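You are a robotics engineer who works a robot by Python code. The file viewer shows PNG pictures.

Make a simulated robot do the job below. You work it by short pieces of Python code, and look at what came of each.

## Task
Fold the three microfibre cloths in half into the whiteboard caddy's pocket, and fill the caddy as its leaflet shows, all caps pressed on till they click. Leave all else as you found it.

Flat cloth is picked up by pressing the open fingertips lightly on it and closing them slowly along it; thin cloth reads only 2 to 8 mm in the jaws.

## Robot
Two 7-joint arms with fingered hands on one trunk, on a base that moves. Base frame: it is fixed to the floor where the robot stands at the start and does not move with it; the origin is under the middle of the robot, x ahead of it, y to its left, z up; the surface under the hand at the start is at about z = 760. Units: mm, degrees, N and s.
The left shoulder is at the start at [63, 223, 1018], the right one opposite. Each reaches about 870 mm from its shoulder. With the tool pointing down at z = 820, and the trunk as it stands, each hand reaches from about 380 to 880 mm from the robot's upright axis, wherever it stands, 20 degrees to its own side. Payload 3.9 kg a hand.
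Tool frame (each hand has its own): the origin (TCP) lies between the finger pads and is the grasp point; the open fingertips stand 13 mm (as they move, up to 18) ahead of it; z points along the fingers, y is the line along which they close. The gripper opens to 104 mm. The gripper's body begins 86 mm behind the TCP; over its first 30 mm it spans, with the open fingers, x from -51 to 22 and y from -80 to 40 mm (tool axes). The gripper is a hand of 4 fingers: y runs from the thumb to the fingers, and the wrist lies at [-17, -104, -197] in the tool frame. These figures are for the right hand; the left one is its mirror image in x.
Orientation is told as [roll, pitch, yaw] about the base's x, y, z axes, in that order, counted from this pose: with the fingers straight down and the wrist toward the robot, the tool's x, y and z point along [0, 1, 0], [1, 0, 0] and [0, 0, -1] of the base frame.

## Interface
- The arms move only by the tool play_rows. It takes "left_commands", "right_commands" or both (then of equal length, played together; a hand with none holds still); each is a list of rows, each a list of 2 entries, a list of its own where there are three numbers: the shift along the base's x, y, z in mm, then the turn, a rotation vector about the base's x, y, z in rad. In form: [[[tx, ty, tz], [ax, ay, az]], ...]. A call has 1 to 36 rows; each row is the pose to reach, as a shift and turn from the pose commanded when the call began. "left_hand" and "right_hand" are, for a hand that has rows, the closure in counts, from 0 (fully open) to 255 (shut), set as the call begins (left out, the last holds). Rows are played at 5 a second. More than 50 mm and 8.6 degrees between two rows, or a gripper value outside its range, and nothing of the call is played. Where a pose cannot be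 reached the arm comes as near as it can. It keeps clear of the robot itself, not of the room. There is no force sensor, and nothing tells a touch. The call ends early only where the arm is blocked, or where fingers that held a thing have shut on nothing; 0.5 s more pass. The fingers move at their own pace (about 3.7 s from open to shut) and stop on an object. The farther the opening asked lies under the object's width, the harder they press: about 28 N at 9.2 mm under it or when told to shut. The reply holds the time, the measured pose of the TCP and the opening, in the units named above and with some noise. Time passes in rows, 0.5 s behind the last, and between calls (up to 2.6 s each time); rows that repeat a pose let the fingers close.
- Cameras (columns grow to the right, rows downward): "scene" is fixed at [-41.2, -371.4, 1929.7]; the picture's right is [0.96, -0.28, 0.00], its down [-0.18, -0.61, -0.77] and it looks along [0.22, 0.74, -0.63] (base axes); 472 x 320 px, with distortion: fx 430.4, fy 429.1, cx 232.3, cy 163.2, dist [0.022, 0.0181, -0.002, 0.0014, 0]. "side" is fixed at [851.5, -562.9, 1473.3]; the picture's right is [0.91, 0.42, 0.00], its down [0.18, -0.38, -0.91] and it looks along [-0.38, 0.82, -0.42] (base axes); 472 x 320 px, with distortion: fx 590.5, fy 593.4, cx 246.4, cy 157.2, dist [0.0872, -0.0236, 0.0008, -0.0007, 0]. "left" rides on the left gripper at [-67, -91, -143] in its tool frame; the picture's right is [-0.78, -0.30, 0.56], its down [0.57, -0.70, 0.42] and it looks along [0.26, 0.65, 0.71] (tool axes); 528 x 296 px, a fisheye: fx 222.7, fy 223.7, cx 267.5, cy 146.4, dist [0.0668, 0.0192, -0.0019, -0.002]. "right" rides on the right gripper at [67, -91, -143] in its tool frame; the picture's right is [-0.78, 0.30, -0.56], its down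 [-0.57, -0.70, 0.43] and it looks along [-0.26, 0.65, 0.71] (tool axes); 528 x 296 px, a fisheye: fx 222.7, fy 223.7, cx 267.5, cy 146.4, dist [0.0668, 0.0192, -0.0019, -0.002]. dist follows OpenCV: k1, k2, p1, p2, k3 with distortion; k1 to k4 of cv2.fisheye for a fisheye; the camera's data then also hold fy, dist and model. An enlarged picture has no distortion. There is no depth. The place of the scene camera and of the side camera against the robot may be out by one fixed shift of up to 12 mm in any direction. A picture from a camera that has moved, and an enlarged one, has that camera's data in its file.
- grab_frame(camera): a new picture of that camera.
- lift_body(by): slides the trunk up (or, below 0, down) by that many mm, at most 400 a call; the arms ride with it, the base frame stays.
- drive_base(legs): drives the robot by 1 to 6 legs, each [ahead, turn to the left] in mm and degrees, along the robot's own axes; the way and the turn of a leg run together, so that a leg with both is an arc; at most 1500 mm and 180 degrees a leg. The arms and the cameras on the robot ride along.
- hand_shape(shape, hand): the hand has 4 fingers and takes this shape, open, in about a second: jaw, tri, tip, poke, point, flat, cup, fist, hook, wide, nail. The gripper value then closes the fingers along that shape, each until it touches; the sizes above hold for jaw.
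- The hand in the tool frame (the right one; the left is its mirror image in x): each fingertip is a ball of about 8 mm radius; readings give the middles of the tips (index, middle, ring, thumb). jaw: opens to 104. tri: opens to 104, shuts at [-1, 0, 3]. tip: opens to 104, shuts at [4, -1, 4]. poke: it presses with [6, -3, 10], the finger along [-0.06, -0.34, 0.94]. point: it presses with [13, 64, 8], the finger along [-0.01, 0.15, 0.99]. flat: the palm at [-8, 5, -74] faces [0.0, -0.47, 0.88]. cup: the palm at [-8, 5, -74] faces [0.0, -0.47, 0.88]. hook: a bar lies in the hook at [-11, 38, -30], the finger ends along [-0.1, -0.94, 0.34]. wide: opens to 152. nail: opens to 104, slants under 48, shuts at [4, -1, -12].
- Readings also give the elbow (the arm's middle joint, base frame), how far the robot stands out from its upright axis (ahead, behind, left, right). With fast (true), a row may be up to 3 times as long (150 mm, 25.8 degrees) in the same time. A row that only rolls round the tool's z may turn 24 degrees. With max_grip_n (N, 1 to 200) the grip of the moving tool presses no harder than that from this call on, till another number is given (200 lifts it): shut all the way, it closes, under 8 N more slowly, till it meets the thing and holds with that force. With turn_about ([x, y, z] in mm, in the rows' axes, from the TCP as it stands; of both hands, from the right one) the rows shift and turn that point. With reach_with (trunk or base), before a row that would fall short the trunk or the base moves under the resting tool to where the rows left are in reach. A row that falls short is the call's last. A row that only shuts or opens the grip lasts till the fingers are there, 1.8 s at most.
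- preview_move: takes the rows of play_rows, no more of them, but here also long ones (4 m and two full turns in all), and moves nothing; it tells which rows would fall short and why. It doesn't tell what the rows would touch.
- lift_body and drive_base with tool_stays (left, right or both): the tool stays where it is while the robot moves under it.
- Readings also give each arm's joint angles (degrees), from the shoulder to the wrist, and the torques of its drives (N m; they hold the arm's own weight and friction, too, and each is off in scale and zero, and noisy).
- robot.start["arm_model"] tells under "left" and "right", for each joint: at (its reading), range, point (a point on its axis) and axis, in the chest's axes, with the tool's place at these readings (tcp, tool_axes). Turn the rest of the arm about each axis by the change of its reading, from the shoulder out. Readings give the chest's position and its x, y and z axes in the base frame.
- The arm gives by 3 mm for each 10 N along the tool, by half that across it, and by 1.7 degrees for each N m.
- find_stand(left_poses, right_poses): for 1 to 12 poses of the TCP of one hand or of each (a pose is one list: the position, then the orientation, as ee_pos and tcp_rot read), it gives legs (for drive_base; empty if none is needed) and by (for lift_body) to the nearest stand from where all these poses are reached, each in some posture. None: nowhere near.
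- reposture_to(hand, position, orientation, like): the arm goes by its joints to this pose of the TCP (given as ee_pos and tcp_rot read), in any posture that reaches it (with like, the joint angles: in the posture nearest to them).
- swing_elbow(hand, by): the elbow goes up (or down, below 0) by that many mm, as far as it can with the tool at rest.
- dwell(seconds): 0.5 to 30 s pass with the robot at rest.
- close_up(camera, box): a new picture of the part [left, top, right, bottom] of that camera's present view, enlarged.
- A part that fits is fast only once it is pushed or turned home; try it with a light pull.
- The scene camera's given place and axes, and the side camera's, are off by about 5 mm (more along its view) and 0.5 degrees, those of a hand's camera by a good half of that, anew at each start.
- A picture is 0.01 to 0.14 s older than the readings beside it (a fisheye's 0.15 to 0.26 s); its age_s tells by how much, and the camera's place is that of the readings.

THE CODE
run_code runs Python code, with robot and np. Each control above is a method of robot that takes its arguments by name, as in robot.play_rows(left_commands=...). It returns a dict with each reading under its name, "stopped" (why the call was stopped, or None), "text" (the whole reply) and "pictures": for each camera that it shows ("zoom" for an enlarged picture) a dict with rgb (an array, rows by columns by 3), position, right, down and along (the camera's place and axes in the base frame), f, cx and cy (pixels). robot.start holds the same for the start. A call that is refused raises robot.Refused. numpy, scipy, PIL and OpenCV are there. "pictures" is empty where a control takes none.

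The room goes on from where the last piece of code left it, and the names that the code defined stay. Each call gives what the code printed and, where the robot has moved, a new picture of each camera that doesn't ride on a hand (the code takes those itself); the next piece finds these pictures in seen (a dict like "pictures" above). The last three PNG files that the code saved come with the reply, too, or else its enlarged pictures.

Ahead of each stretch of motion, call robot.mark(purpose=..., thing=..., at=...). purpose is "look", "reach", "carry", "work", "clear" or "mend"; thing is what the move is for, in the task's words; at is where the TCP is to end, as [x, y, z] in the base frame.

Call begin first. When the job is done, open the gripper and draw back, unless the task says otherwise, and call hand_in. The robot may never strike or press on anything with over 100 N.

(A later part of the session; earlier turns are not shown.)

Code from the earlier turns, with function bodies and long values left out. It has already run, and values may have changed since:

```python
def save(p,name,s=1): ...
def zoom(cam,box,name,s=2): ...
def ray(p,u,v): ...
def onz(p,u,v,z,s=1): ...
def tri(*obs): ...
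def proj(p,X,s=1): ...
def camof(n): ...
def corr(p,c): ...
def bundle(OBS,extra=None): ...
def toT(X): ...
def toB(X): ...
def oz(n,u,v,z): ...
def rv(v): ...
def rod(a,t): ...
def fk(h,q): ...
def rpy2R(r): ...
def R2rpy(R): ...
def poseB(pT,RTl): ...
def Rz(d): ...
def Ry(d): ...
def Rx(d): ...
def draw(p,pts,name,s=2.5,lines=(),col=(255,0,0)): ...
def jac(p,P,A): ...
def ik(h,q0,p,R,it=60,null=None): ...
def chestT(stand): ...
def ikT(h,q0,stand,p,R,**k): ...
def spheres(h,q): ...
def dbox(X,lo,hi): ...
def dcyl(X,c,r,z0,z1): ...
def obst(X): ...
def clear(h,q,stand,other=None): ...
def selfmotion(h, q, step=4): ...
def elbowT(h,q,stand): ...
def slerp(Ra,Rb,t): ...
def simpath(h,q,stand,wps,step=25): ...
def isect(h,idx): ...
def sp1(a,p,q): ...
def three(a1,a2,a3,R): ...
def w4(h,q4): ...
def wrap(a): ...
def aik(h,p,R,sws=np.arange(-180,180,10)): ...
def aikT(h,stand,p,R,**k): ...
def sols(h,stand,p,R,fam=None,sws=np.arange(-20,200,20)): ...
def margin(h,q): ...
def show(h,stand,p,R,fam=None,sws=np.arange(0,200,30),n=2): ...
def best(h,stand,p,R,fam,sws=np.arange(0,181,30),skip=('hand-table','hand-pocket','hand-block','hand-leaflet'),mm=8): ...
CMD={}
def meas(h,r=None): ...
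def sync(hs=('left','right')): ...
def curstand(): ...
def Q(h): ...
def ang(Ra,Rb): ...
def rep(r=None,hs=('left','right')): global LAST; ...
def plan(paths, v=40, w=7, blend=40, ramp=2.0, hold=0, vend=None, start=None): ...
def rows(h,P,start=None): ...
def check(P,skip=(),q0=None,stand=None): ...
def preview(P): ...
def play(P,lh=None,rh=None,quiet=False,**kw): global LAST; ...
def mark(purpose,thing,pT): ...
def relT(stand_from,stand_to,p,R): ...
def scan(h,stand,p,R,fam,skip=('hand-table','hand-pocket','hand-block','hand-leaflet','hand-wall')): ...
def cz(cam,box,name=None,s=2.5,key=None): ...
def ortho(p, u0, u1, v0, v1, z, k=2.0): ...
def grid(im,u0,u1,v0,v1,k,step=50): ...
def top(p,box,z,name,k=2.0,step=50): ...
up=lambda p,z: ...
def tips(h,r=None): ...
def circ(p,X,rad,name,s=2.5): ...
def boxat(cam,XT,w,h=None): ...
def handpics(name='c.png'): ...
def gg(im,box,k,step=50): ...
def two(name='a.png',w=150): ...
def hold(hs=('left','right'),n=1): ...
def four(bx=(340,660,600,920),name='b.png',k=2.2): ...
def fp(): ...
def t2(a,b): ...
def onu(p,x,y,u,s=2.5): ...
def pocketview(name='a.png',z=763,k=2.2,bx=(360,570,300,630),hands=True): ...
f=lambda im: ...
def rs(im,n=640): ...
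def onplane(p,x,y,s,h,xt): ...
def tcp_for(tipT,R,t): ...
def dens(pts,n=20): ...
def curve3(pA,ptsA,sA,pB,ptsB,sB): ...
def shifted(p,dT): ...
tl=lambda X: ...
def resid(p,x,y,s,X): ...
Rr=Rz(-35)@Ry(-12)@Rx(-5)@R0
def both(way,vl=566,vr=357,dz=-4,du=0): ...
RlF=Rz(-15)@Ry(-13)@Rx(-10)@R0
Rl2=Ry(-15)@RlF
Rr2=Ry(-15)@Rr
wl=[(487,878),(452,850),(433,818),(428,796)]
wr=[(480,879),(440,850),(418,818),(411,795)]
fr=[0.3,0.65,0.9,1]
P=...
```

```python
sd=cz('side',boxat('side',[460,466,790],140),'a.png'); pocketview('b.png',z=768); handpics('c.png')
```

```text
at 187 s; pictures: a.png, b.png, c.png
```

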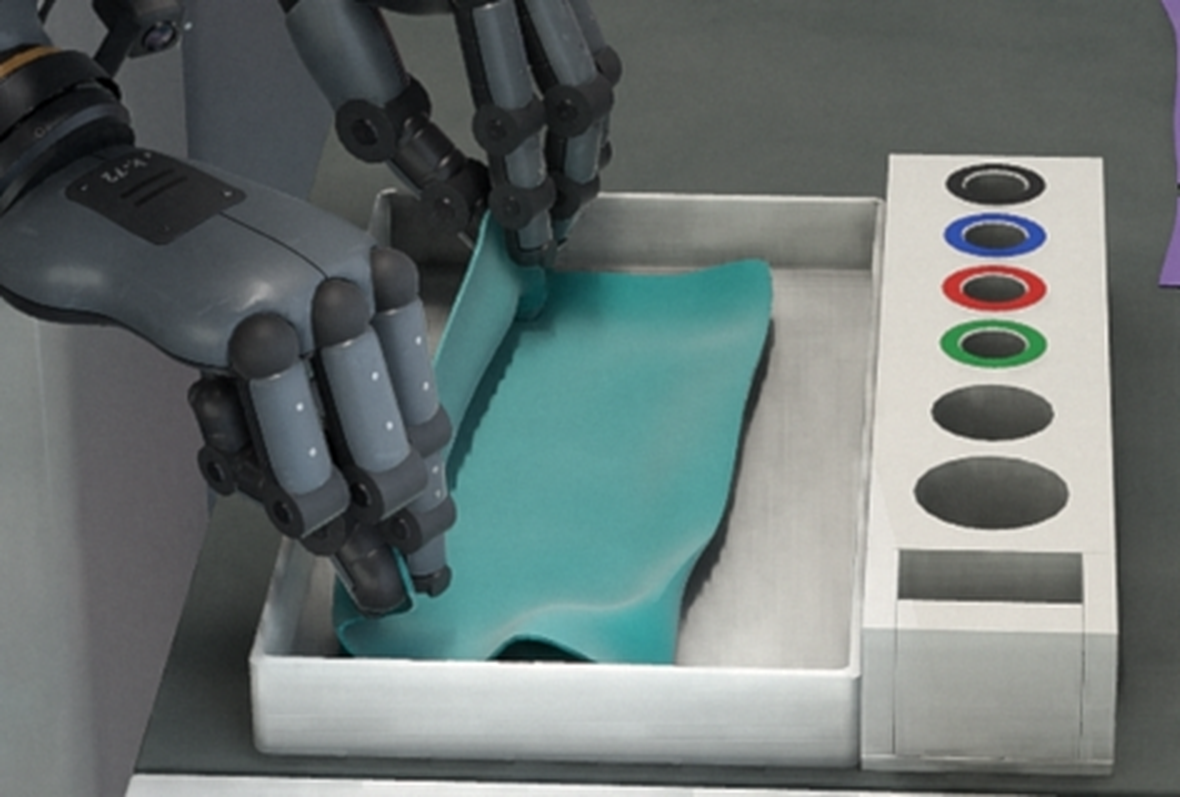

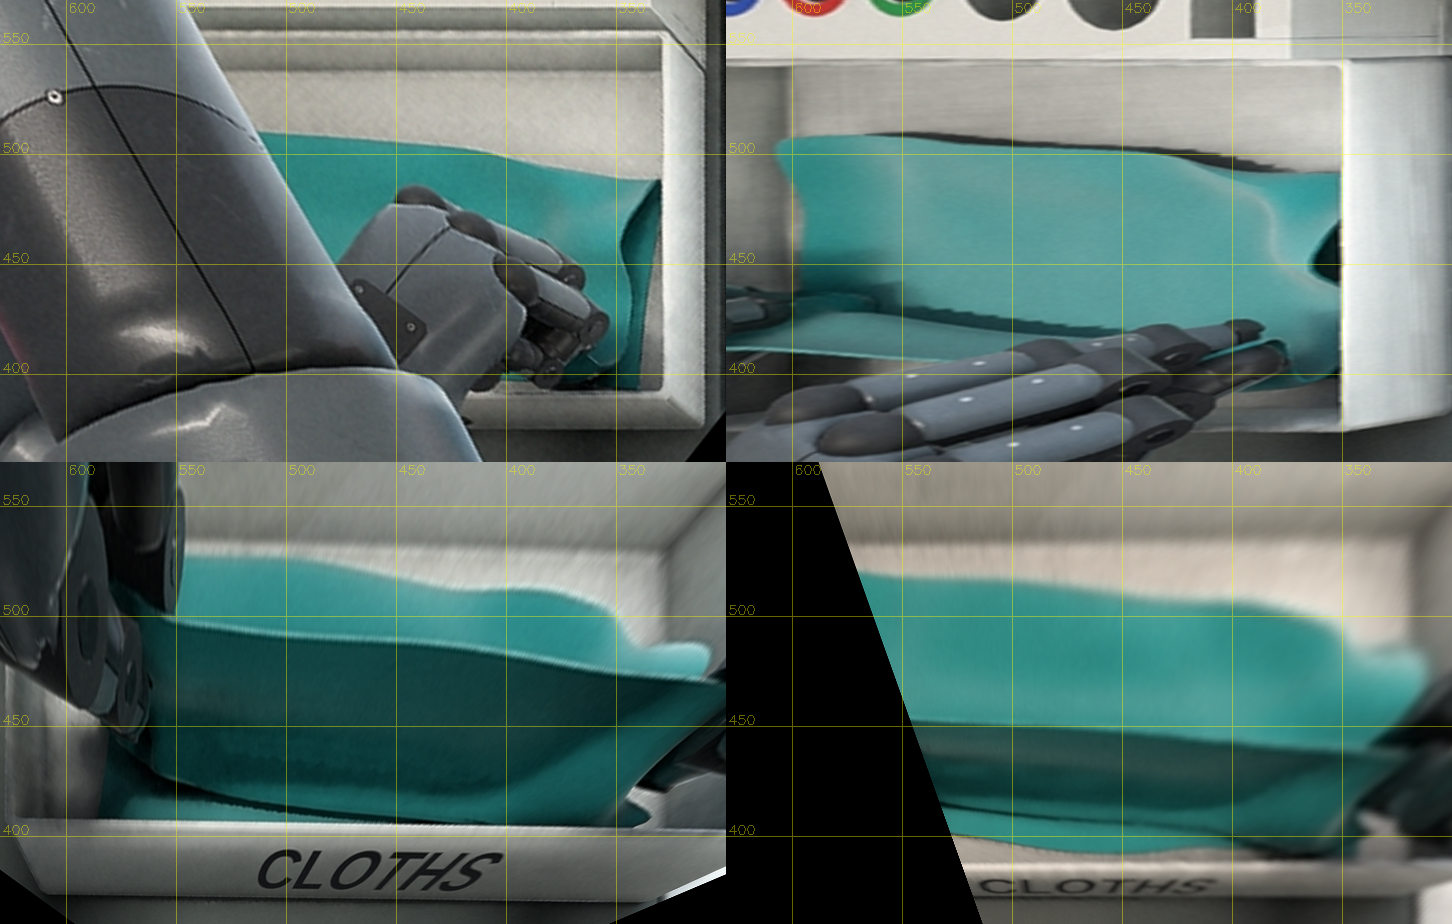

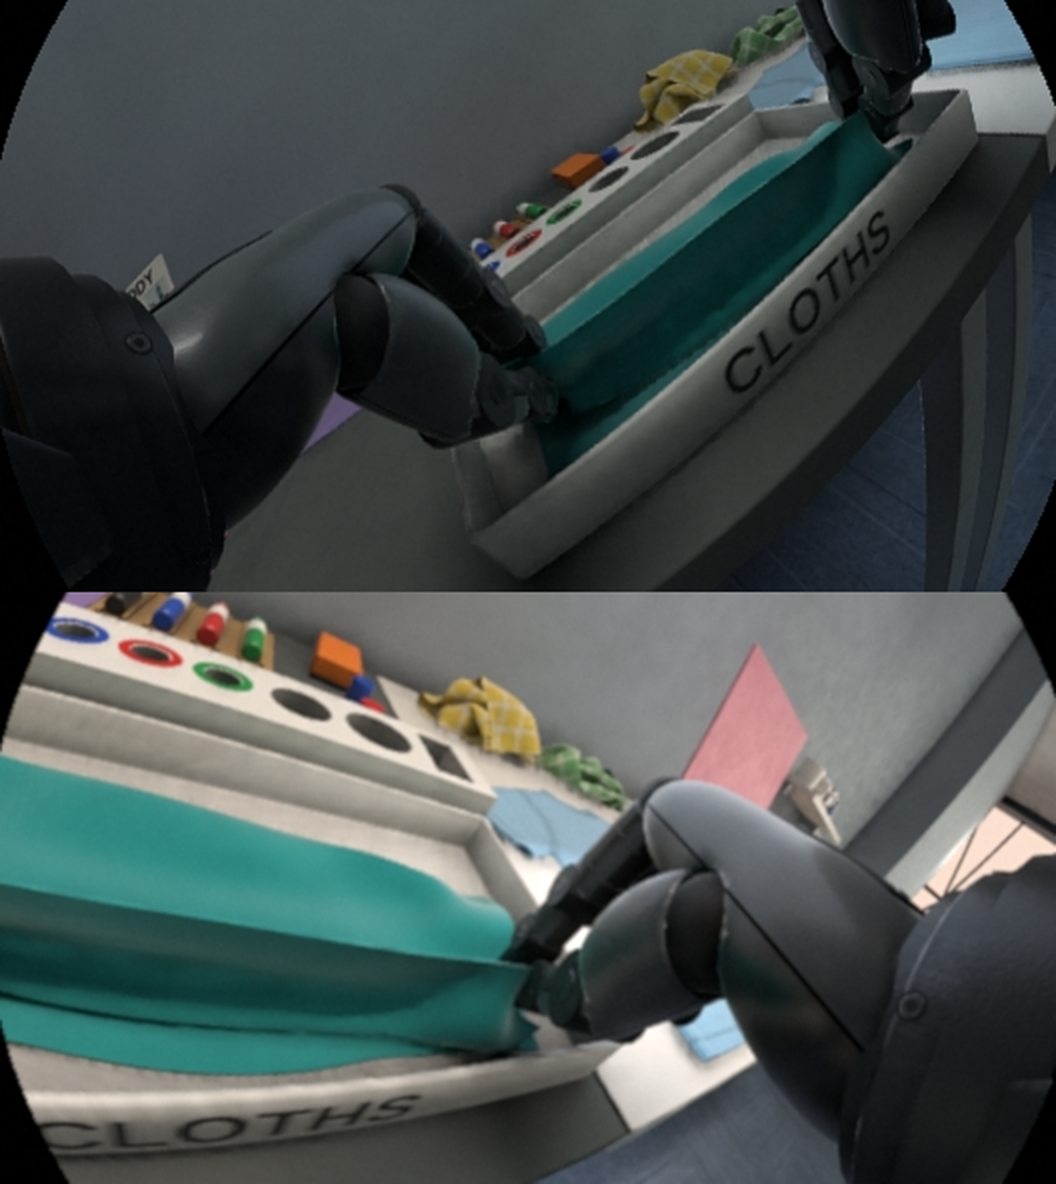

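```python
mark('mend','teal cloth: lay the upper half again, corner onto corner',[420,356,784])
wl=[(440,818),(465,848),(500,872),(536,878),(520,865),(490,835)]; wr=[(424,818),(452,850),(490,878),(530,888),(508,872),(476,839)]; fr=[0.85,0.6,0.3,0,0,0.1]
P=plan({'left':[([w[0],567,w[1]],slerp(RlF,Rl2,f_),s_) for w,f_,s_ in zip(wl,fr,(22,22,22,22,14,14))],'right':[([w[0],355,w[1]],slerp(Rr,Rr2,f_),s_) for w,f_,s_ in zip(wr,fr,(22,22,22,22,14,14))]},v=22,blend=8); check(P)
print(np.array([p for p,R in P['right']]).round(0)[:,[0,2]].tolist())
if preview(P): play(P)
```

```text
sim left rows 14 err 0.0 margin 26 q [ 32.  38. -46. 109.  37. -48.  28.] el [ 41. 791. 944.] [(44, 'cam-ocap', 0), (61, 'cam-ocam', 11), (65, 'hand-pocket', 0), (92, 'elbow-disp', 4)]
  sim right rows 14 err 0.1 margin 19 q [ 114.   41. -128.  107. -105.   81.  -38.] el [ 366.  228. 1278.] [(44, 'cap-ocam', 0), (61, 'cam-ocam', 11), (67, 'hand-pocket', 0), (96, 'hand-table', 0)]
[[415.0, 803.0], [425.0, 819.0], [439.0, 835.0], [453.0, 851.0], [470.0, 864.0], [488.0, 876.0], [508.0, 883.0], [526.0, 887.0], [521.0, 882.0], [510.0, 873.0], [500.0, 864.0], [491.0, 854.0], [481.0, 845.0], [476.0, 839.0]]
  preview: every row is in reach
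t 190.3 stopped: None stand [ -56.7  360.8   21.1 1132.1]
  NOTE ["left joints allow a turn about the tool's z of: [190.0, -30.0]", "right joints allow a turn about the tool's z of: [240.0, -90.0]"]
  left [490.5 565.4 835.2] rpy [ -9.5 -14.4 -15.1] err [ 0.5 -1.6  0.2] 0.1 w 0.0 q [ 32.  37. -46. 109.  36. -49.  28.] el [ 41. 788. 941.] [(61, 'cam-ocam'), (99, 'elbow-disp')]
  right [476.5 353.5 839.2] rpy [ -4.2 -13.1 -35.1] err [ 0.5 -1.5  0.2] 0.2 w 0.0 q [ 114.   41. -128.  107. -106.   81.  -38.] el [ 367.  225. 1278.] [(61, 'cam-ocam'), (111, 'hand-pocket')]
at 190 s; pictures: scene, side
```

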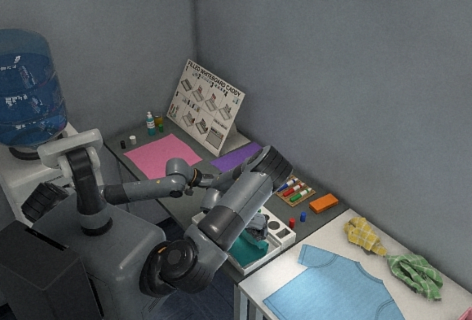

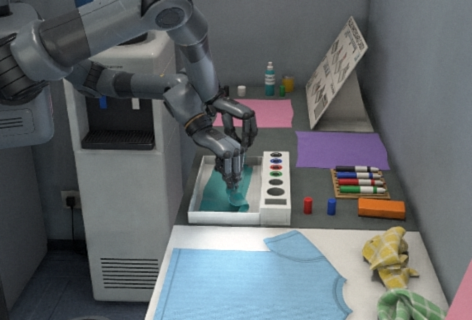

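```python
sd=cz('side',boxat('side',[460,466,790],140),'a.png'); pocketview('b.png',z=766)
```

```text
at 190 s; pictures: a.png, b.png
```

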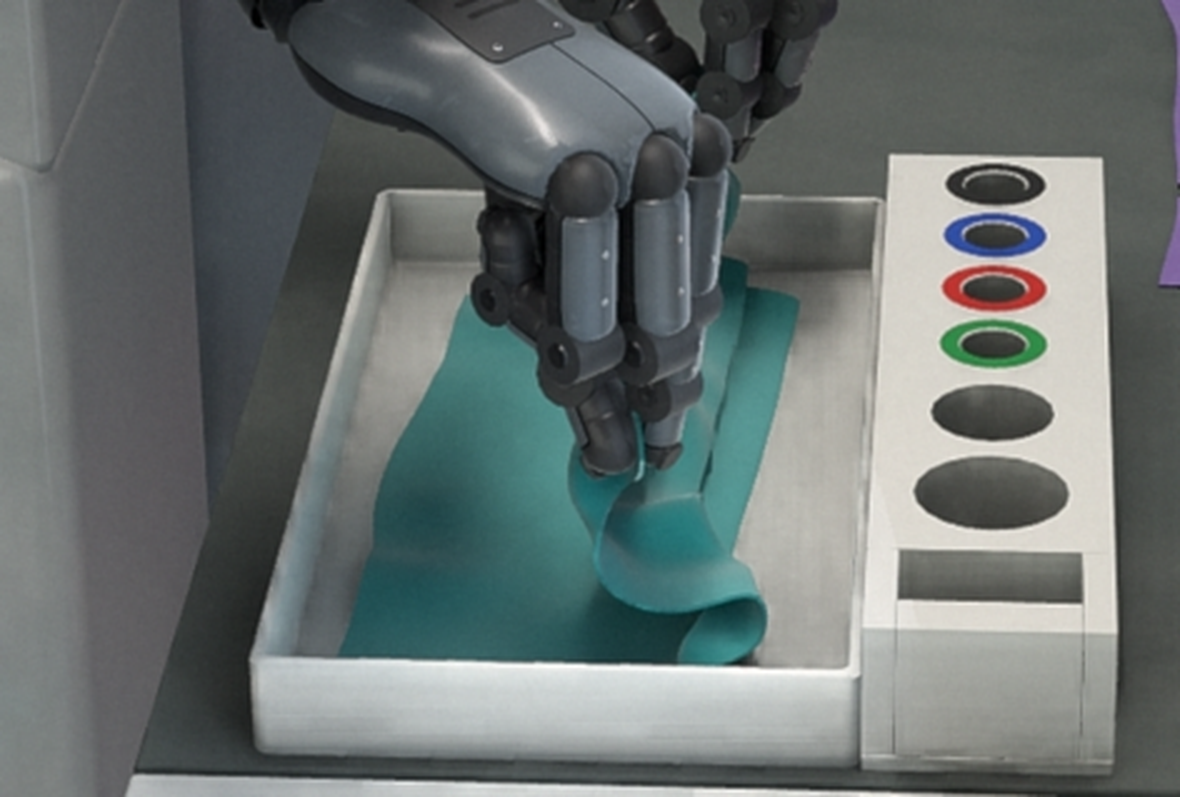

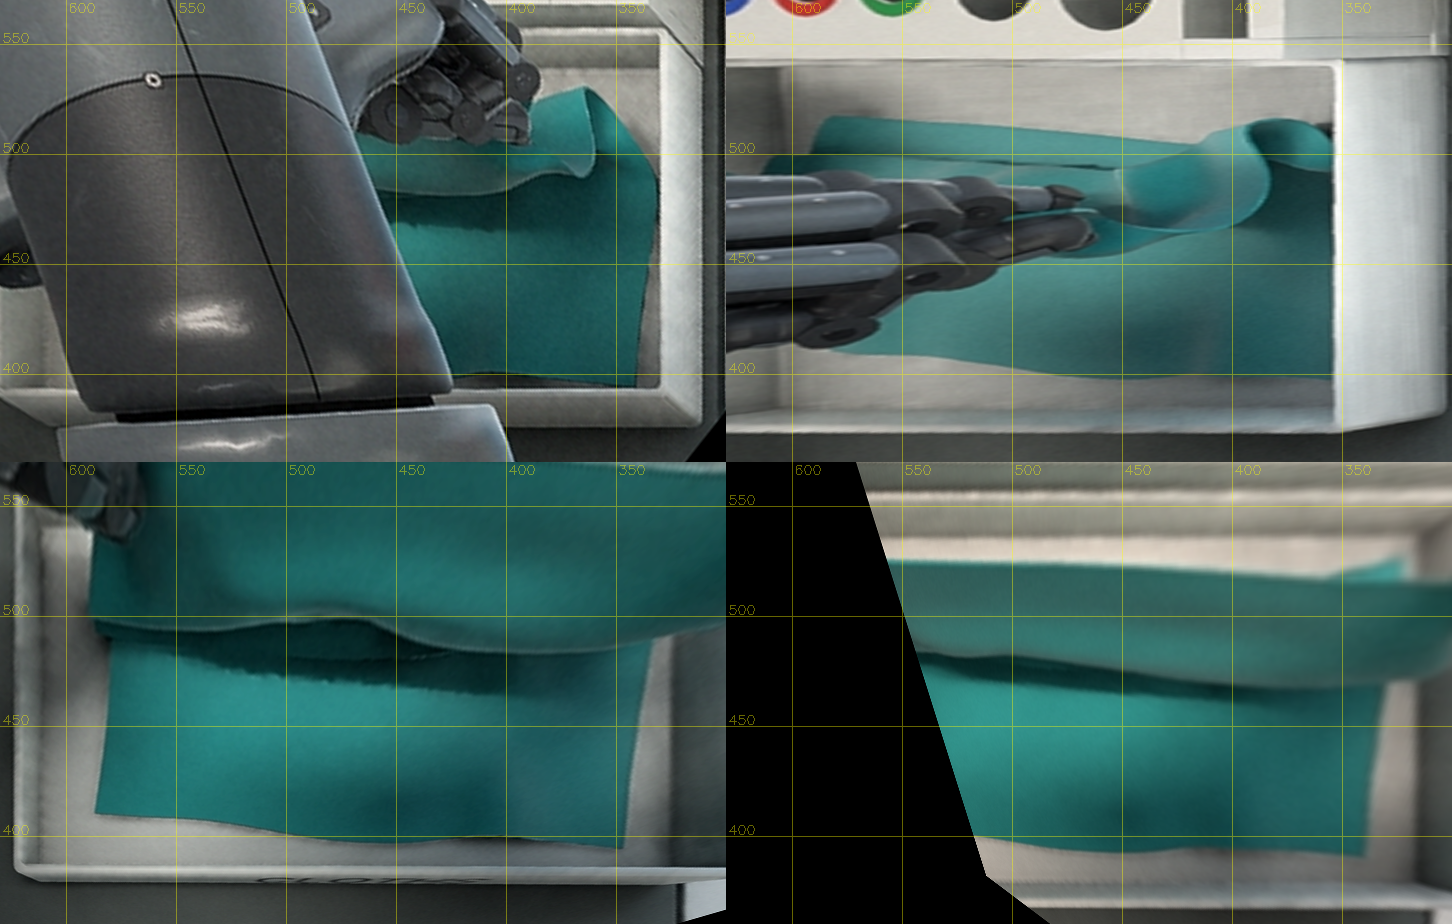

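```python
wl=[(493,880),(500,912),(522,893),(542,874)]; wr=[(480,885),(488,918),(508,899),(528,880)]
P=plan({'left':[([w[0],567,w[1]],RlF,s_) for w,s_ in zip(wl,(25,20,14,14))],'right':[([w[0],355,w[1]],Rr,s_) for w,s_ in zip(wr,(25,20,14,14))]},v=25,blend=5); check(P)
print(np.array([p for p,R in P['right']]).round(0)[:,[0,2]].tolist())
if preview(P): play(P)
```

```text
sim left rows 9 err 0.0 margin 32 q [ 43.  33. -45. 100.  44. -52.  25.] el [ 94. 779. 969.] [(61, 'cam-ocam', 0), (88, 'elbow-disp', 3), (103, 'elbow-jug', 3), (111, 'hand-pocket', 0)]
  sim right rows 9 err 0.0 margin 19 q [ 117.   46. -128.  101. -103.   79.  -51.] el [ 361.  201. 1294.] [(61, 'cam-ocam', 0), (120, 'hand-pocket', 0), (131, 'hand-block', 0), (149, 'hand-table', 0)]
[[477.0, 849.0], [479.0, 870.0], [482.0, 892.0], [486.0, 911.0], [493.0, 913.0], [502.0, 904.0], [512.0, 895.0], [522.0, 886.0], [528.0, 880.0]]
  preview: every row is in reach
t 192.6 stopped: None stand [ -56.6  361.    21.1 1131.4]
  NOTE ["left joints allow a turn about the tool's z of: [100.0, -60.0]", "right joints allow a turn about the tool's z of: [260.0, -80.0]"]
  left [542.9 565.2 873.9] rpy [-10.  -13.  -14.9] err [ 0.9 -1.8 -0.1] 0.1 w 0.0 q [ 43.  33. -46. 100.  44. -52.  26.] el [ 95. 780. 971.] [(60, 'cam-ocam'), (107, 'elbow-disp')]
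  right [528.3 353.8 879.9] rpy [ -4.9 -11.9 -34.9] err [ 0.3 -1.2 -0.1] 0.2 w 0.0 q [ 117.   47. -128.  101. -103.   78.  -52.] el [ 360.  200. 1295.] [(60, 'cam-ocam'), (140, 'hand-block')]
at 193 s; pictures: scene, side
```

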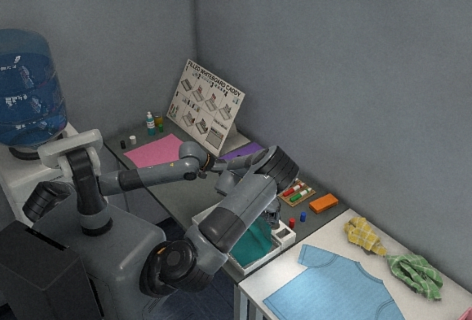

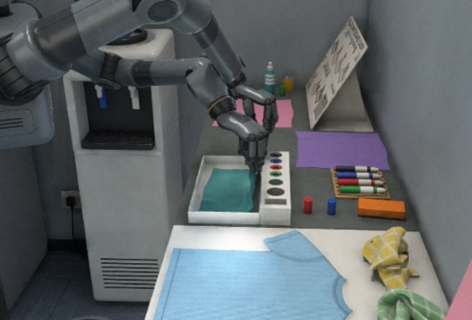

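```python
sd=cz('side',boxat('side',[470,466,800],140),'a.png'); pocketview('b.png',z=763)
```

```text
at 193 s; pictures: a.png, b.png
```

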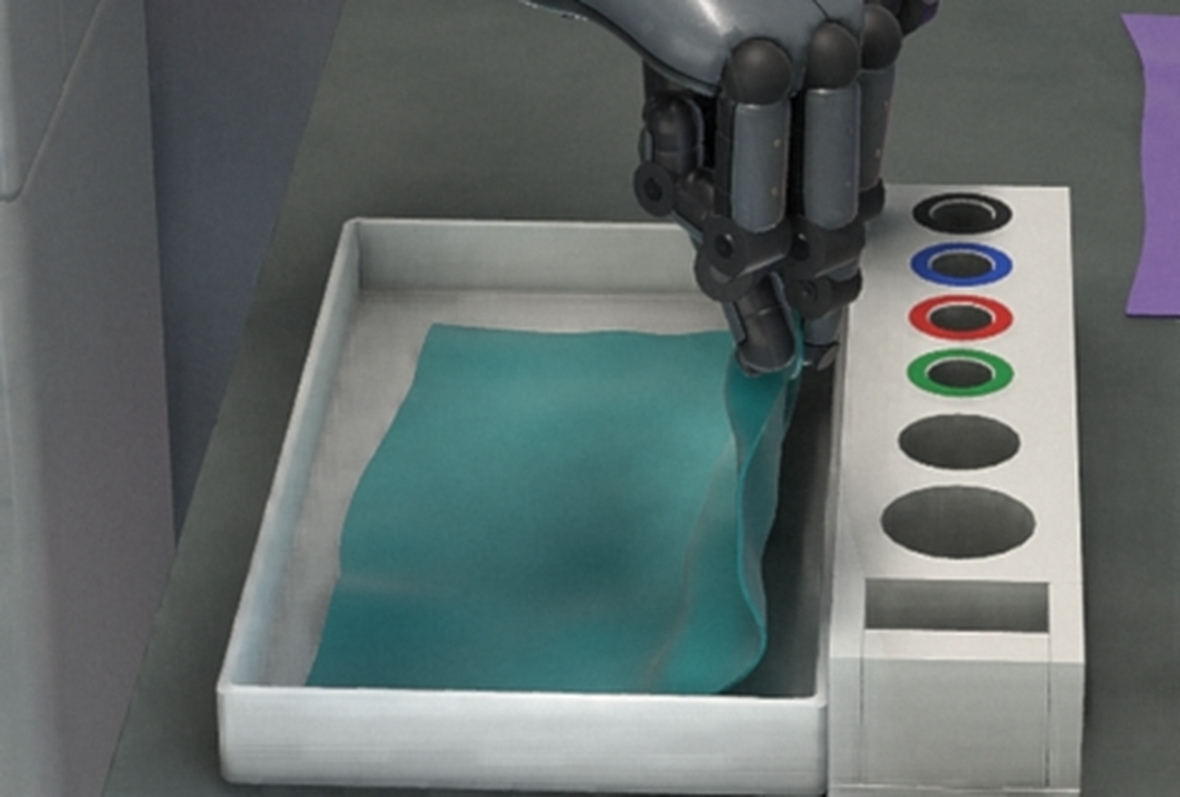

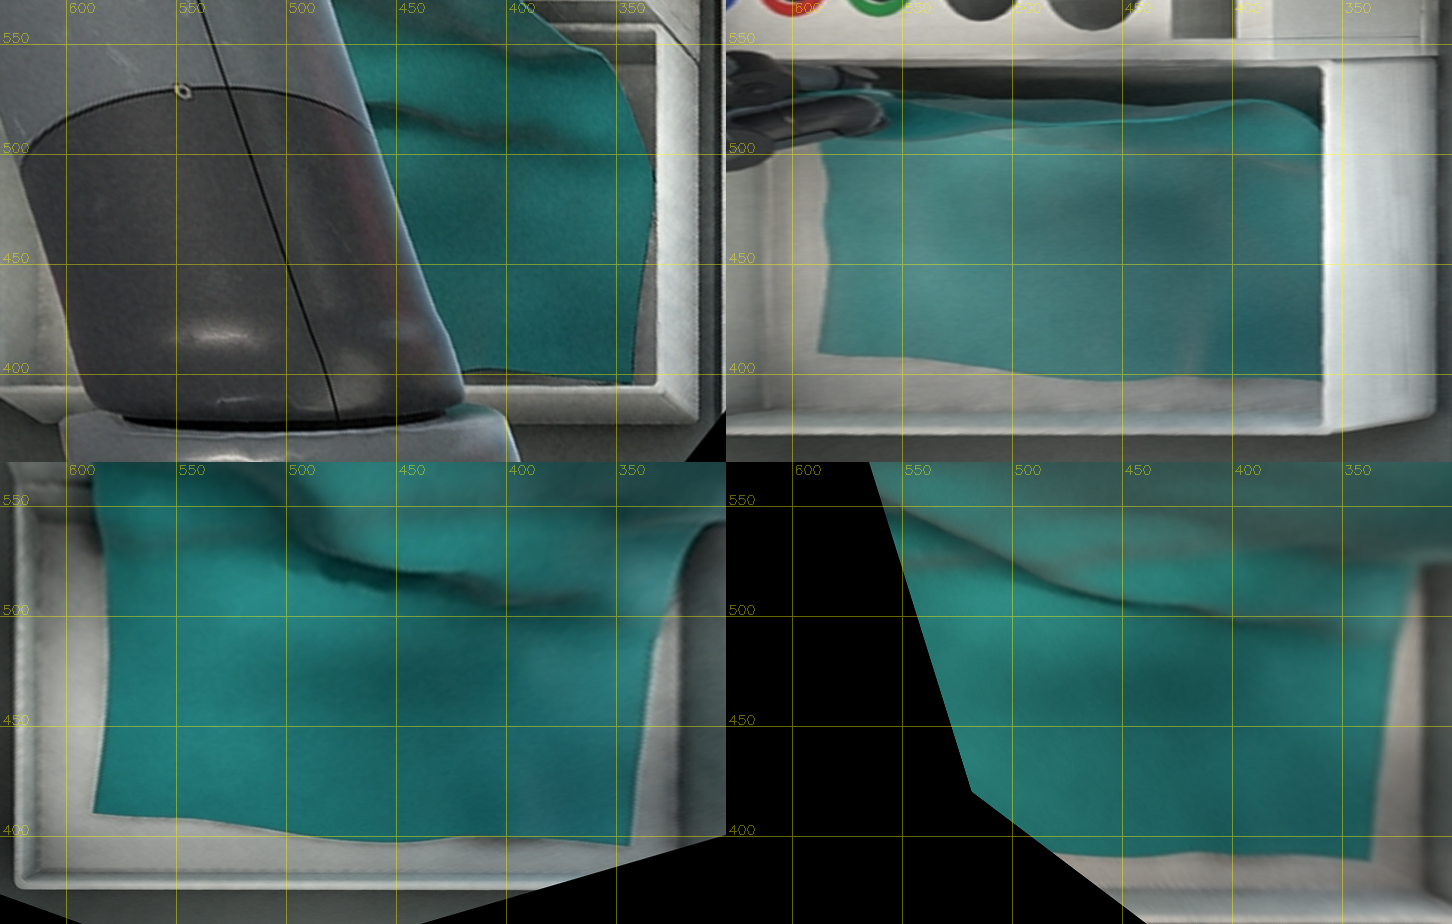

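```python
P=plan({'left':[([480,567,825],slerp(RlF,Rl2,0.3))],'right':[([465,355,828],slerp(Rr,Rr2,0.3))]},v=14); check(P)
play(P)
```

```text
sim left rows 8 err 0.1 margin 33 q [ 28.  38. -46. 111.  32. -45.  28.] el [ 21. 790. 933.] [(60, 'cam-ocam', 5), (91, 'hand-pocket', 7), (97, 'elbow-disp', 5), (103, 'hand-block', 5)]
  sim right rows 8 err 0.1 margin 18 q [ 113.   38. -128.  109. -107.   82.  -32.] el [ 368.  243. 1269.] [(60, 'cam-ocam', 5), (98, 'hand-pocket', 7), (123, 'hand-block', 5), (127, 'hand-table', 7)]
t 194.9 stopped: None stand [ -56.6  361.    21.1 1131.3]
  NOTE ["left joints allow a turn about the tool's z of: [200.0, -30.0]", "right joints allow a turn about the tool's z of: [240.0, -90.0]"]
  left [479.8 565.1 824.8] rpy [ -8.8 -17.  -15.2] err [-0.2 -1.9 -0.2] 0.4 w 0.0 q [ 28.  38. -46. 111.  32. -46.  28.] el [ 22. 789. 932.] [(59, 'cam-ocam'), (91, 'hand-pocket')]
  right [464.7 353.8 827.8] rpy [ -2.5 -15.5 -35.6] err [-0.3 -1.2 -0.2] 0.2 w 0.0 q [ 113.   38. -128.  109. -107.   83.  -32.] el [ 368.  241. 1269.] [(59, 'cam-ocam'), (98, 'hand-pocket')]
at 195 s; pictures: scene, side
```

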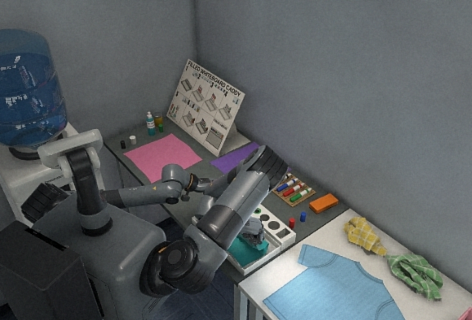

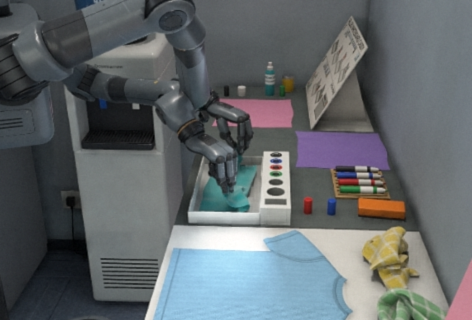

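```python
sd=cz('side',boxat('side',[470,466,790],140),'a.png'); pocketview('b.png',z=766)
```

```text
at 195 s; pictures: a.png, b.png
```

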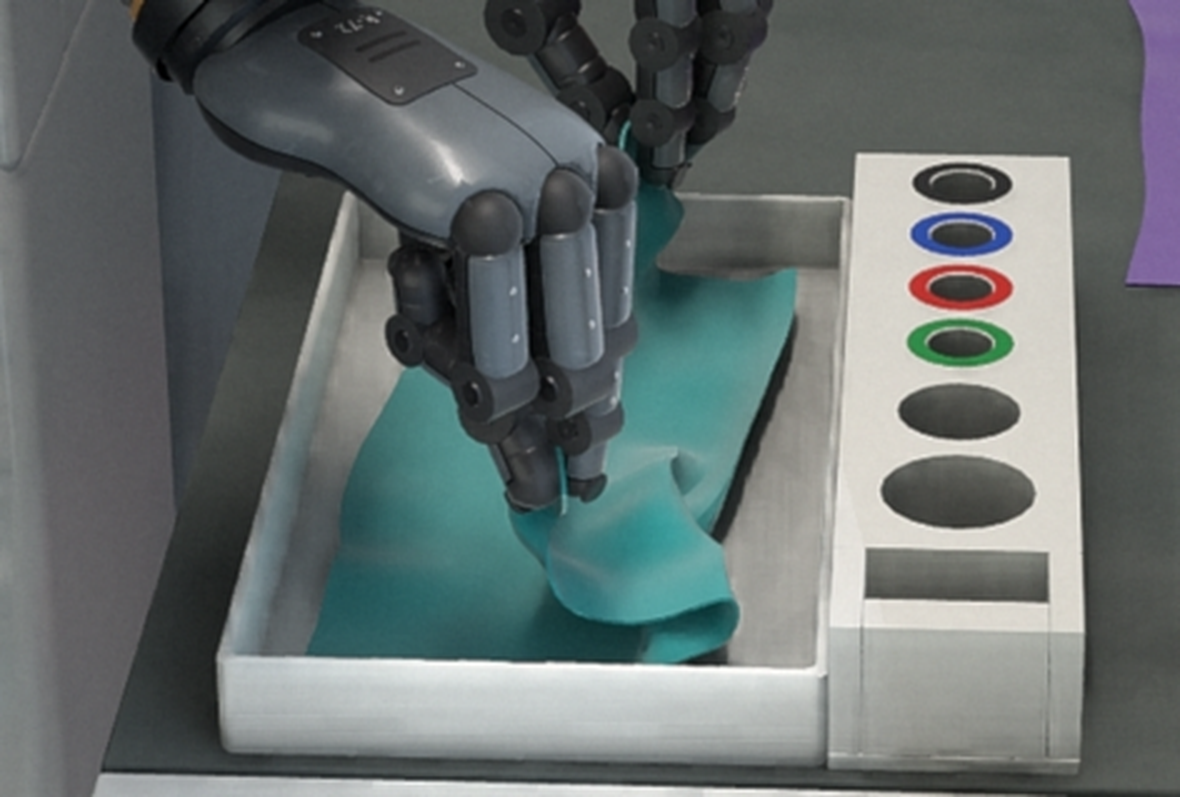

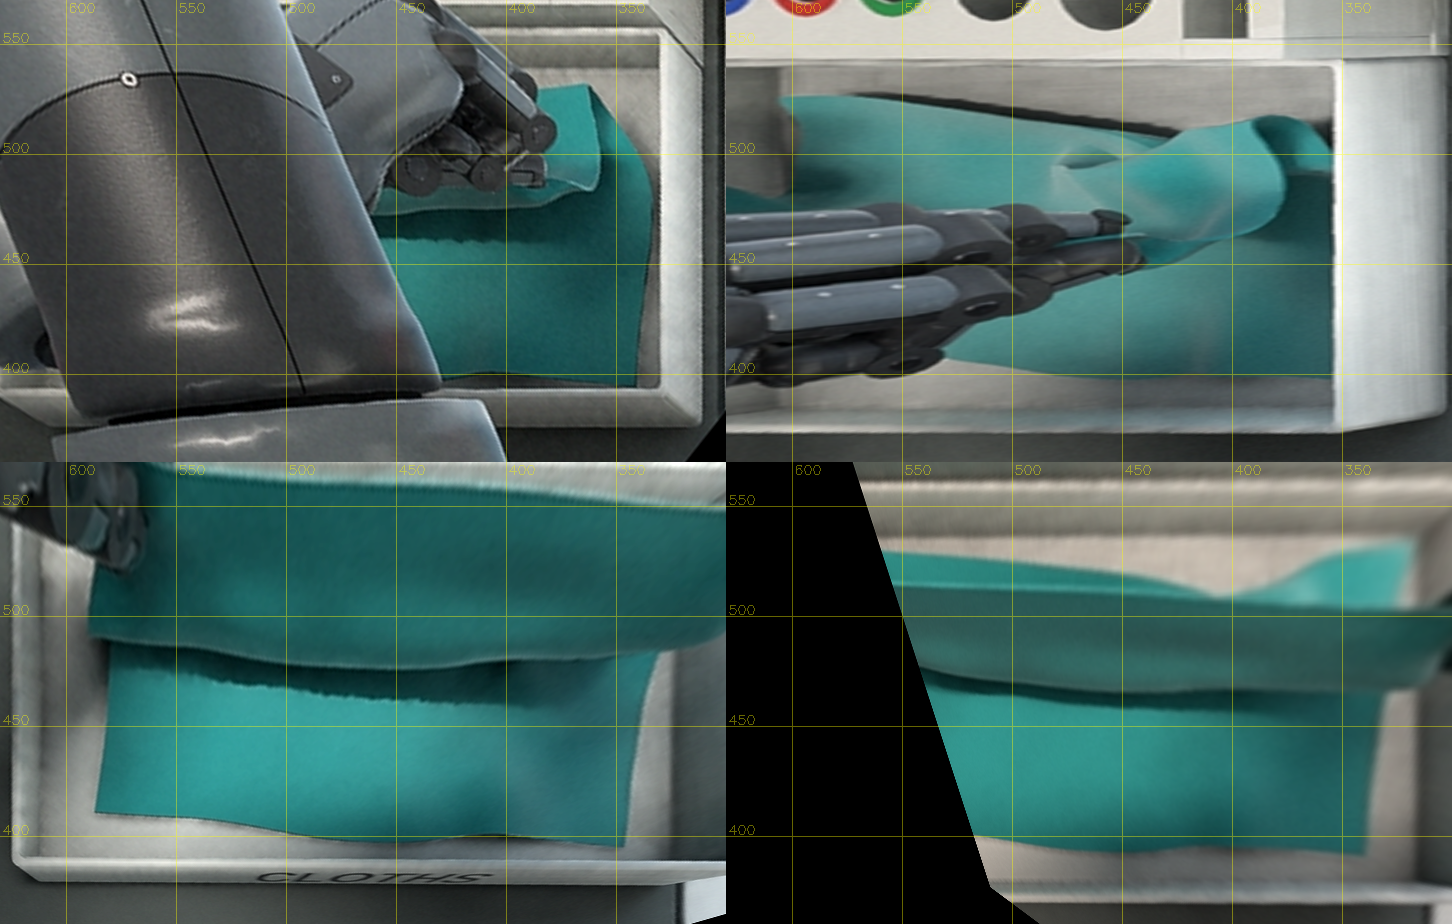

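```python
P=plan({'left':[([429,567,783],slerp(RlF,Rl2,0.6))],'right':[([411,354,785],slerp(Rr,Rr2,0.7))]},v=14); check(P)
play(P)
```

```text
sim left rows 7 err 0.1 margin 28 q [ 14.  40. -46. 116.  20. -36.  28.] el [-46. 781. 909.] [(45, 'cam-ocap', 6), (47, 'hand-pocket', 6), (60, 'cam-ocam', 0), (76, 'hand-table', 6)]
  sim right rows 7 err 0.1 margin 19 q [ 106.   26. -128.  111. -110.   89.  -14.] el [ 370.  291. 1224.] [(45, 'cap-ocam', 6), (52, 'hand-pocket', 6), (60, 'cam-ocam', 0), (81, 'hand-table', 6)]
t 197.0 stopped: None stand [ -56.6  361.1   21.1 1131.3]
  NOTE ["left joints allow a turn about the tool's z of: [30.0, -20.0]", "right joints allow a turn about the tool's z of: [220.0, -120.0]"]
  left [429.3 565.8 783.3] rpy [ -7.2 -21.6 -15.7] err [ 0.3 -1.2  0.3] 0.3 w 0.0 q [ 14.  40. -46. 116.  20. -36.  28.] el [-46. 780. 908.] [(44, 'cam-ocap'), (48, 'hand-pocket')]
  right [410.6 352.8 785.1] rpy [  1.2 -20.5 -36.6] err [-0.4 -1.2  0.1] 0.2 w 0.0 q [ 106.   27. -128.  111. -111.   90.  -14.] el [ 369.  290. 1225.] [(44, 'cap-ocam'), (52, 'hand-pocket')]
at 197 s; pictures: scene, side
```

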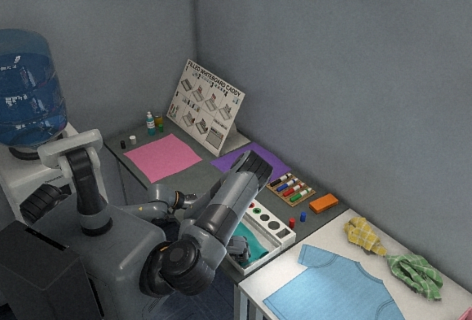

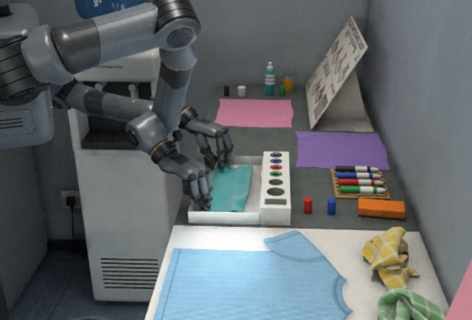

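```python
sd=cz('side',boxat('side',[460,466,790],140),'a.png'); pocketview('b.png',z=766); two('c.png')
```

```text
at 197 s; pictures: a.png, b.png, c.png
```

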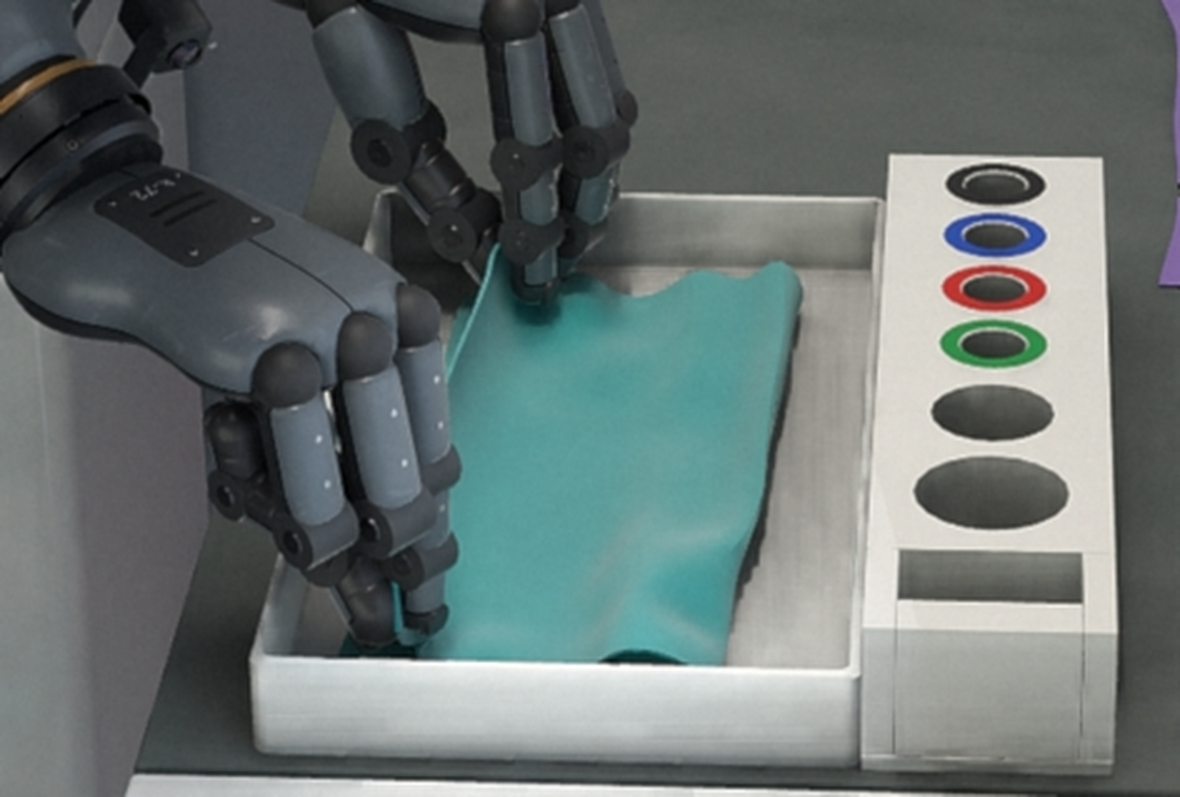

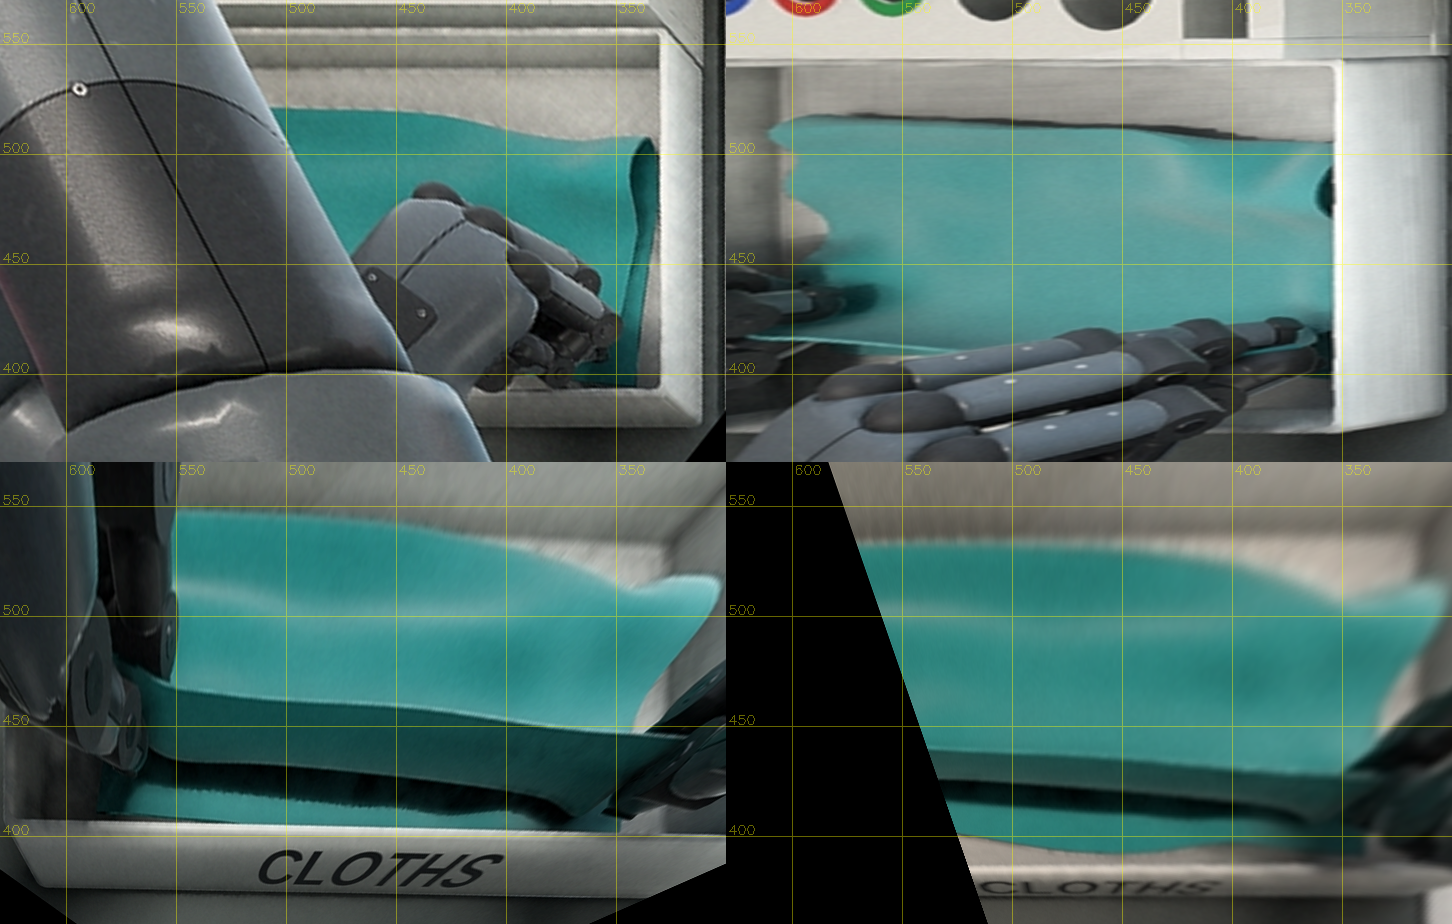

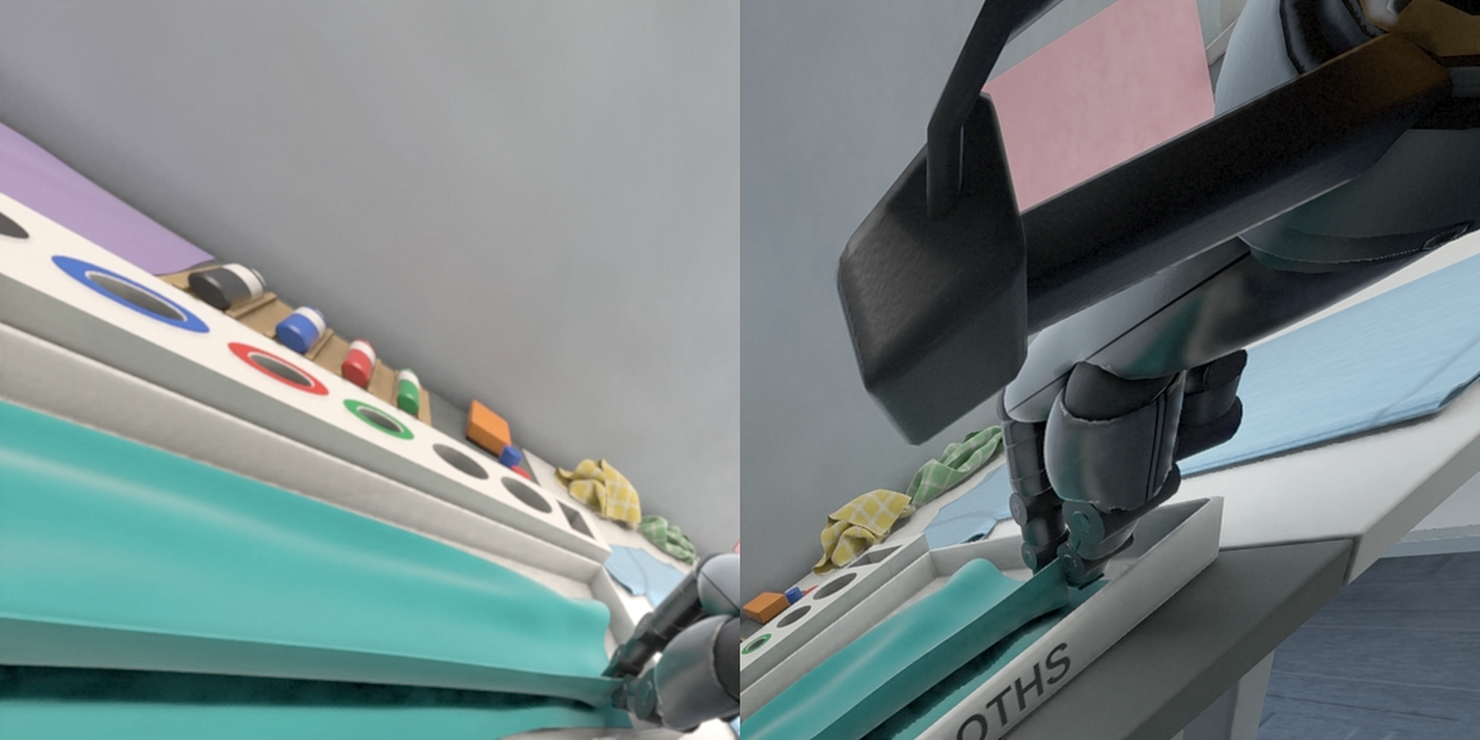

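```python
pl,Rl=CMD['left']; pr,Rr_=CMD['right']
mark('clear','teal cloth',pl+np.array([-20,30,85]))
dl=[(0,0,0),(0,0,1),(-1,0,3),(-5,1,8),(-12,3,16),(-19,6,27),(-24,12,45),(-24,22,68),(-20,30,85)]
dr=[(0,0,0),(0,0,2),(0,0,5),(-3,-1,11),(-9,-4,19),(-15,-8,30),(-18,-12,48),(-15,-12,70),(-8,-10,88)]
P={'left':[(pl+np.array(d),Rl) for d in dl],'right':[(pr+np.array(d),Rr_) for d in dr]}
check(P); play(P,lh=178,rh=182)
```

```text
sim left rows 9 err 0.1 margin 15 q [ 16.  51. -39. 129.  31. -43.  30.] el [-57. 824. 952.] [(45, 'cam-ocap', 0), (47, 'hand-pocket', 0), (63, 'elbow-disp', 8), (76, 'hand-table', 0)]
  sim right rows 9 err 0.1 margin 19 q [ 119.   37. -125.  122. -105.   92.  -19.] el [ 353.  249. 1297.] [(45, 'cap-ocam', 0), (52, 'hand-pocket', 0), (81, 'hand-table', 0), (119, 'wrist-chest', 6)]
t 200.0 stopped: None stand [ -56.8  361.    21.1 1131.3]
  NOTE ["left joints allow a turn about the tool's z of: [220.0, -70.0]", "right joints allow a turn about the tool's z of: [230.0, -90.0]"]
  left [408.5 595.4 868.4] rpy [ -7.3 -21.7 -15.6] err [-0.5 -1.6  0.4] 0.3 w 29.7 q [ 16.  51. -39. 129.  30. -44.  30.] el [-57. 821. 949.] [(66, 'elbow-disp'), (88, 'cam-ocap')]
  right [402.4 342.8 873.8] rpy [  1.4 -20.4 -36.8] err [-0.6 -1.2  0.8] 0.1 w 30.8 q [ 119.   38. -125.  123. -105.   92.  -19.] el [ 352.  247. 1298.] [(88, 'cap-ocam'), (128, 'wrist-chest')]
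at 200 s; pictures: scene, side
```

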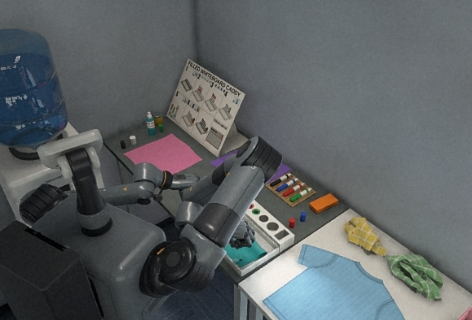

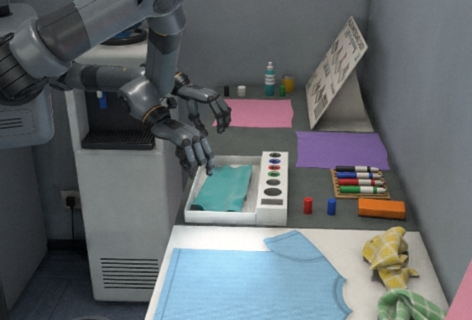

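```python
sd=cz('side',boxat('side',[460,466,790],140),'a.png'); pocketview('b.png',z=766); handpics('c.png')
```

```text
at 200 s; pictures: a.png, b.png, c.png
```

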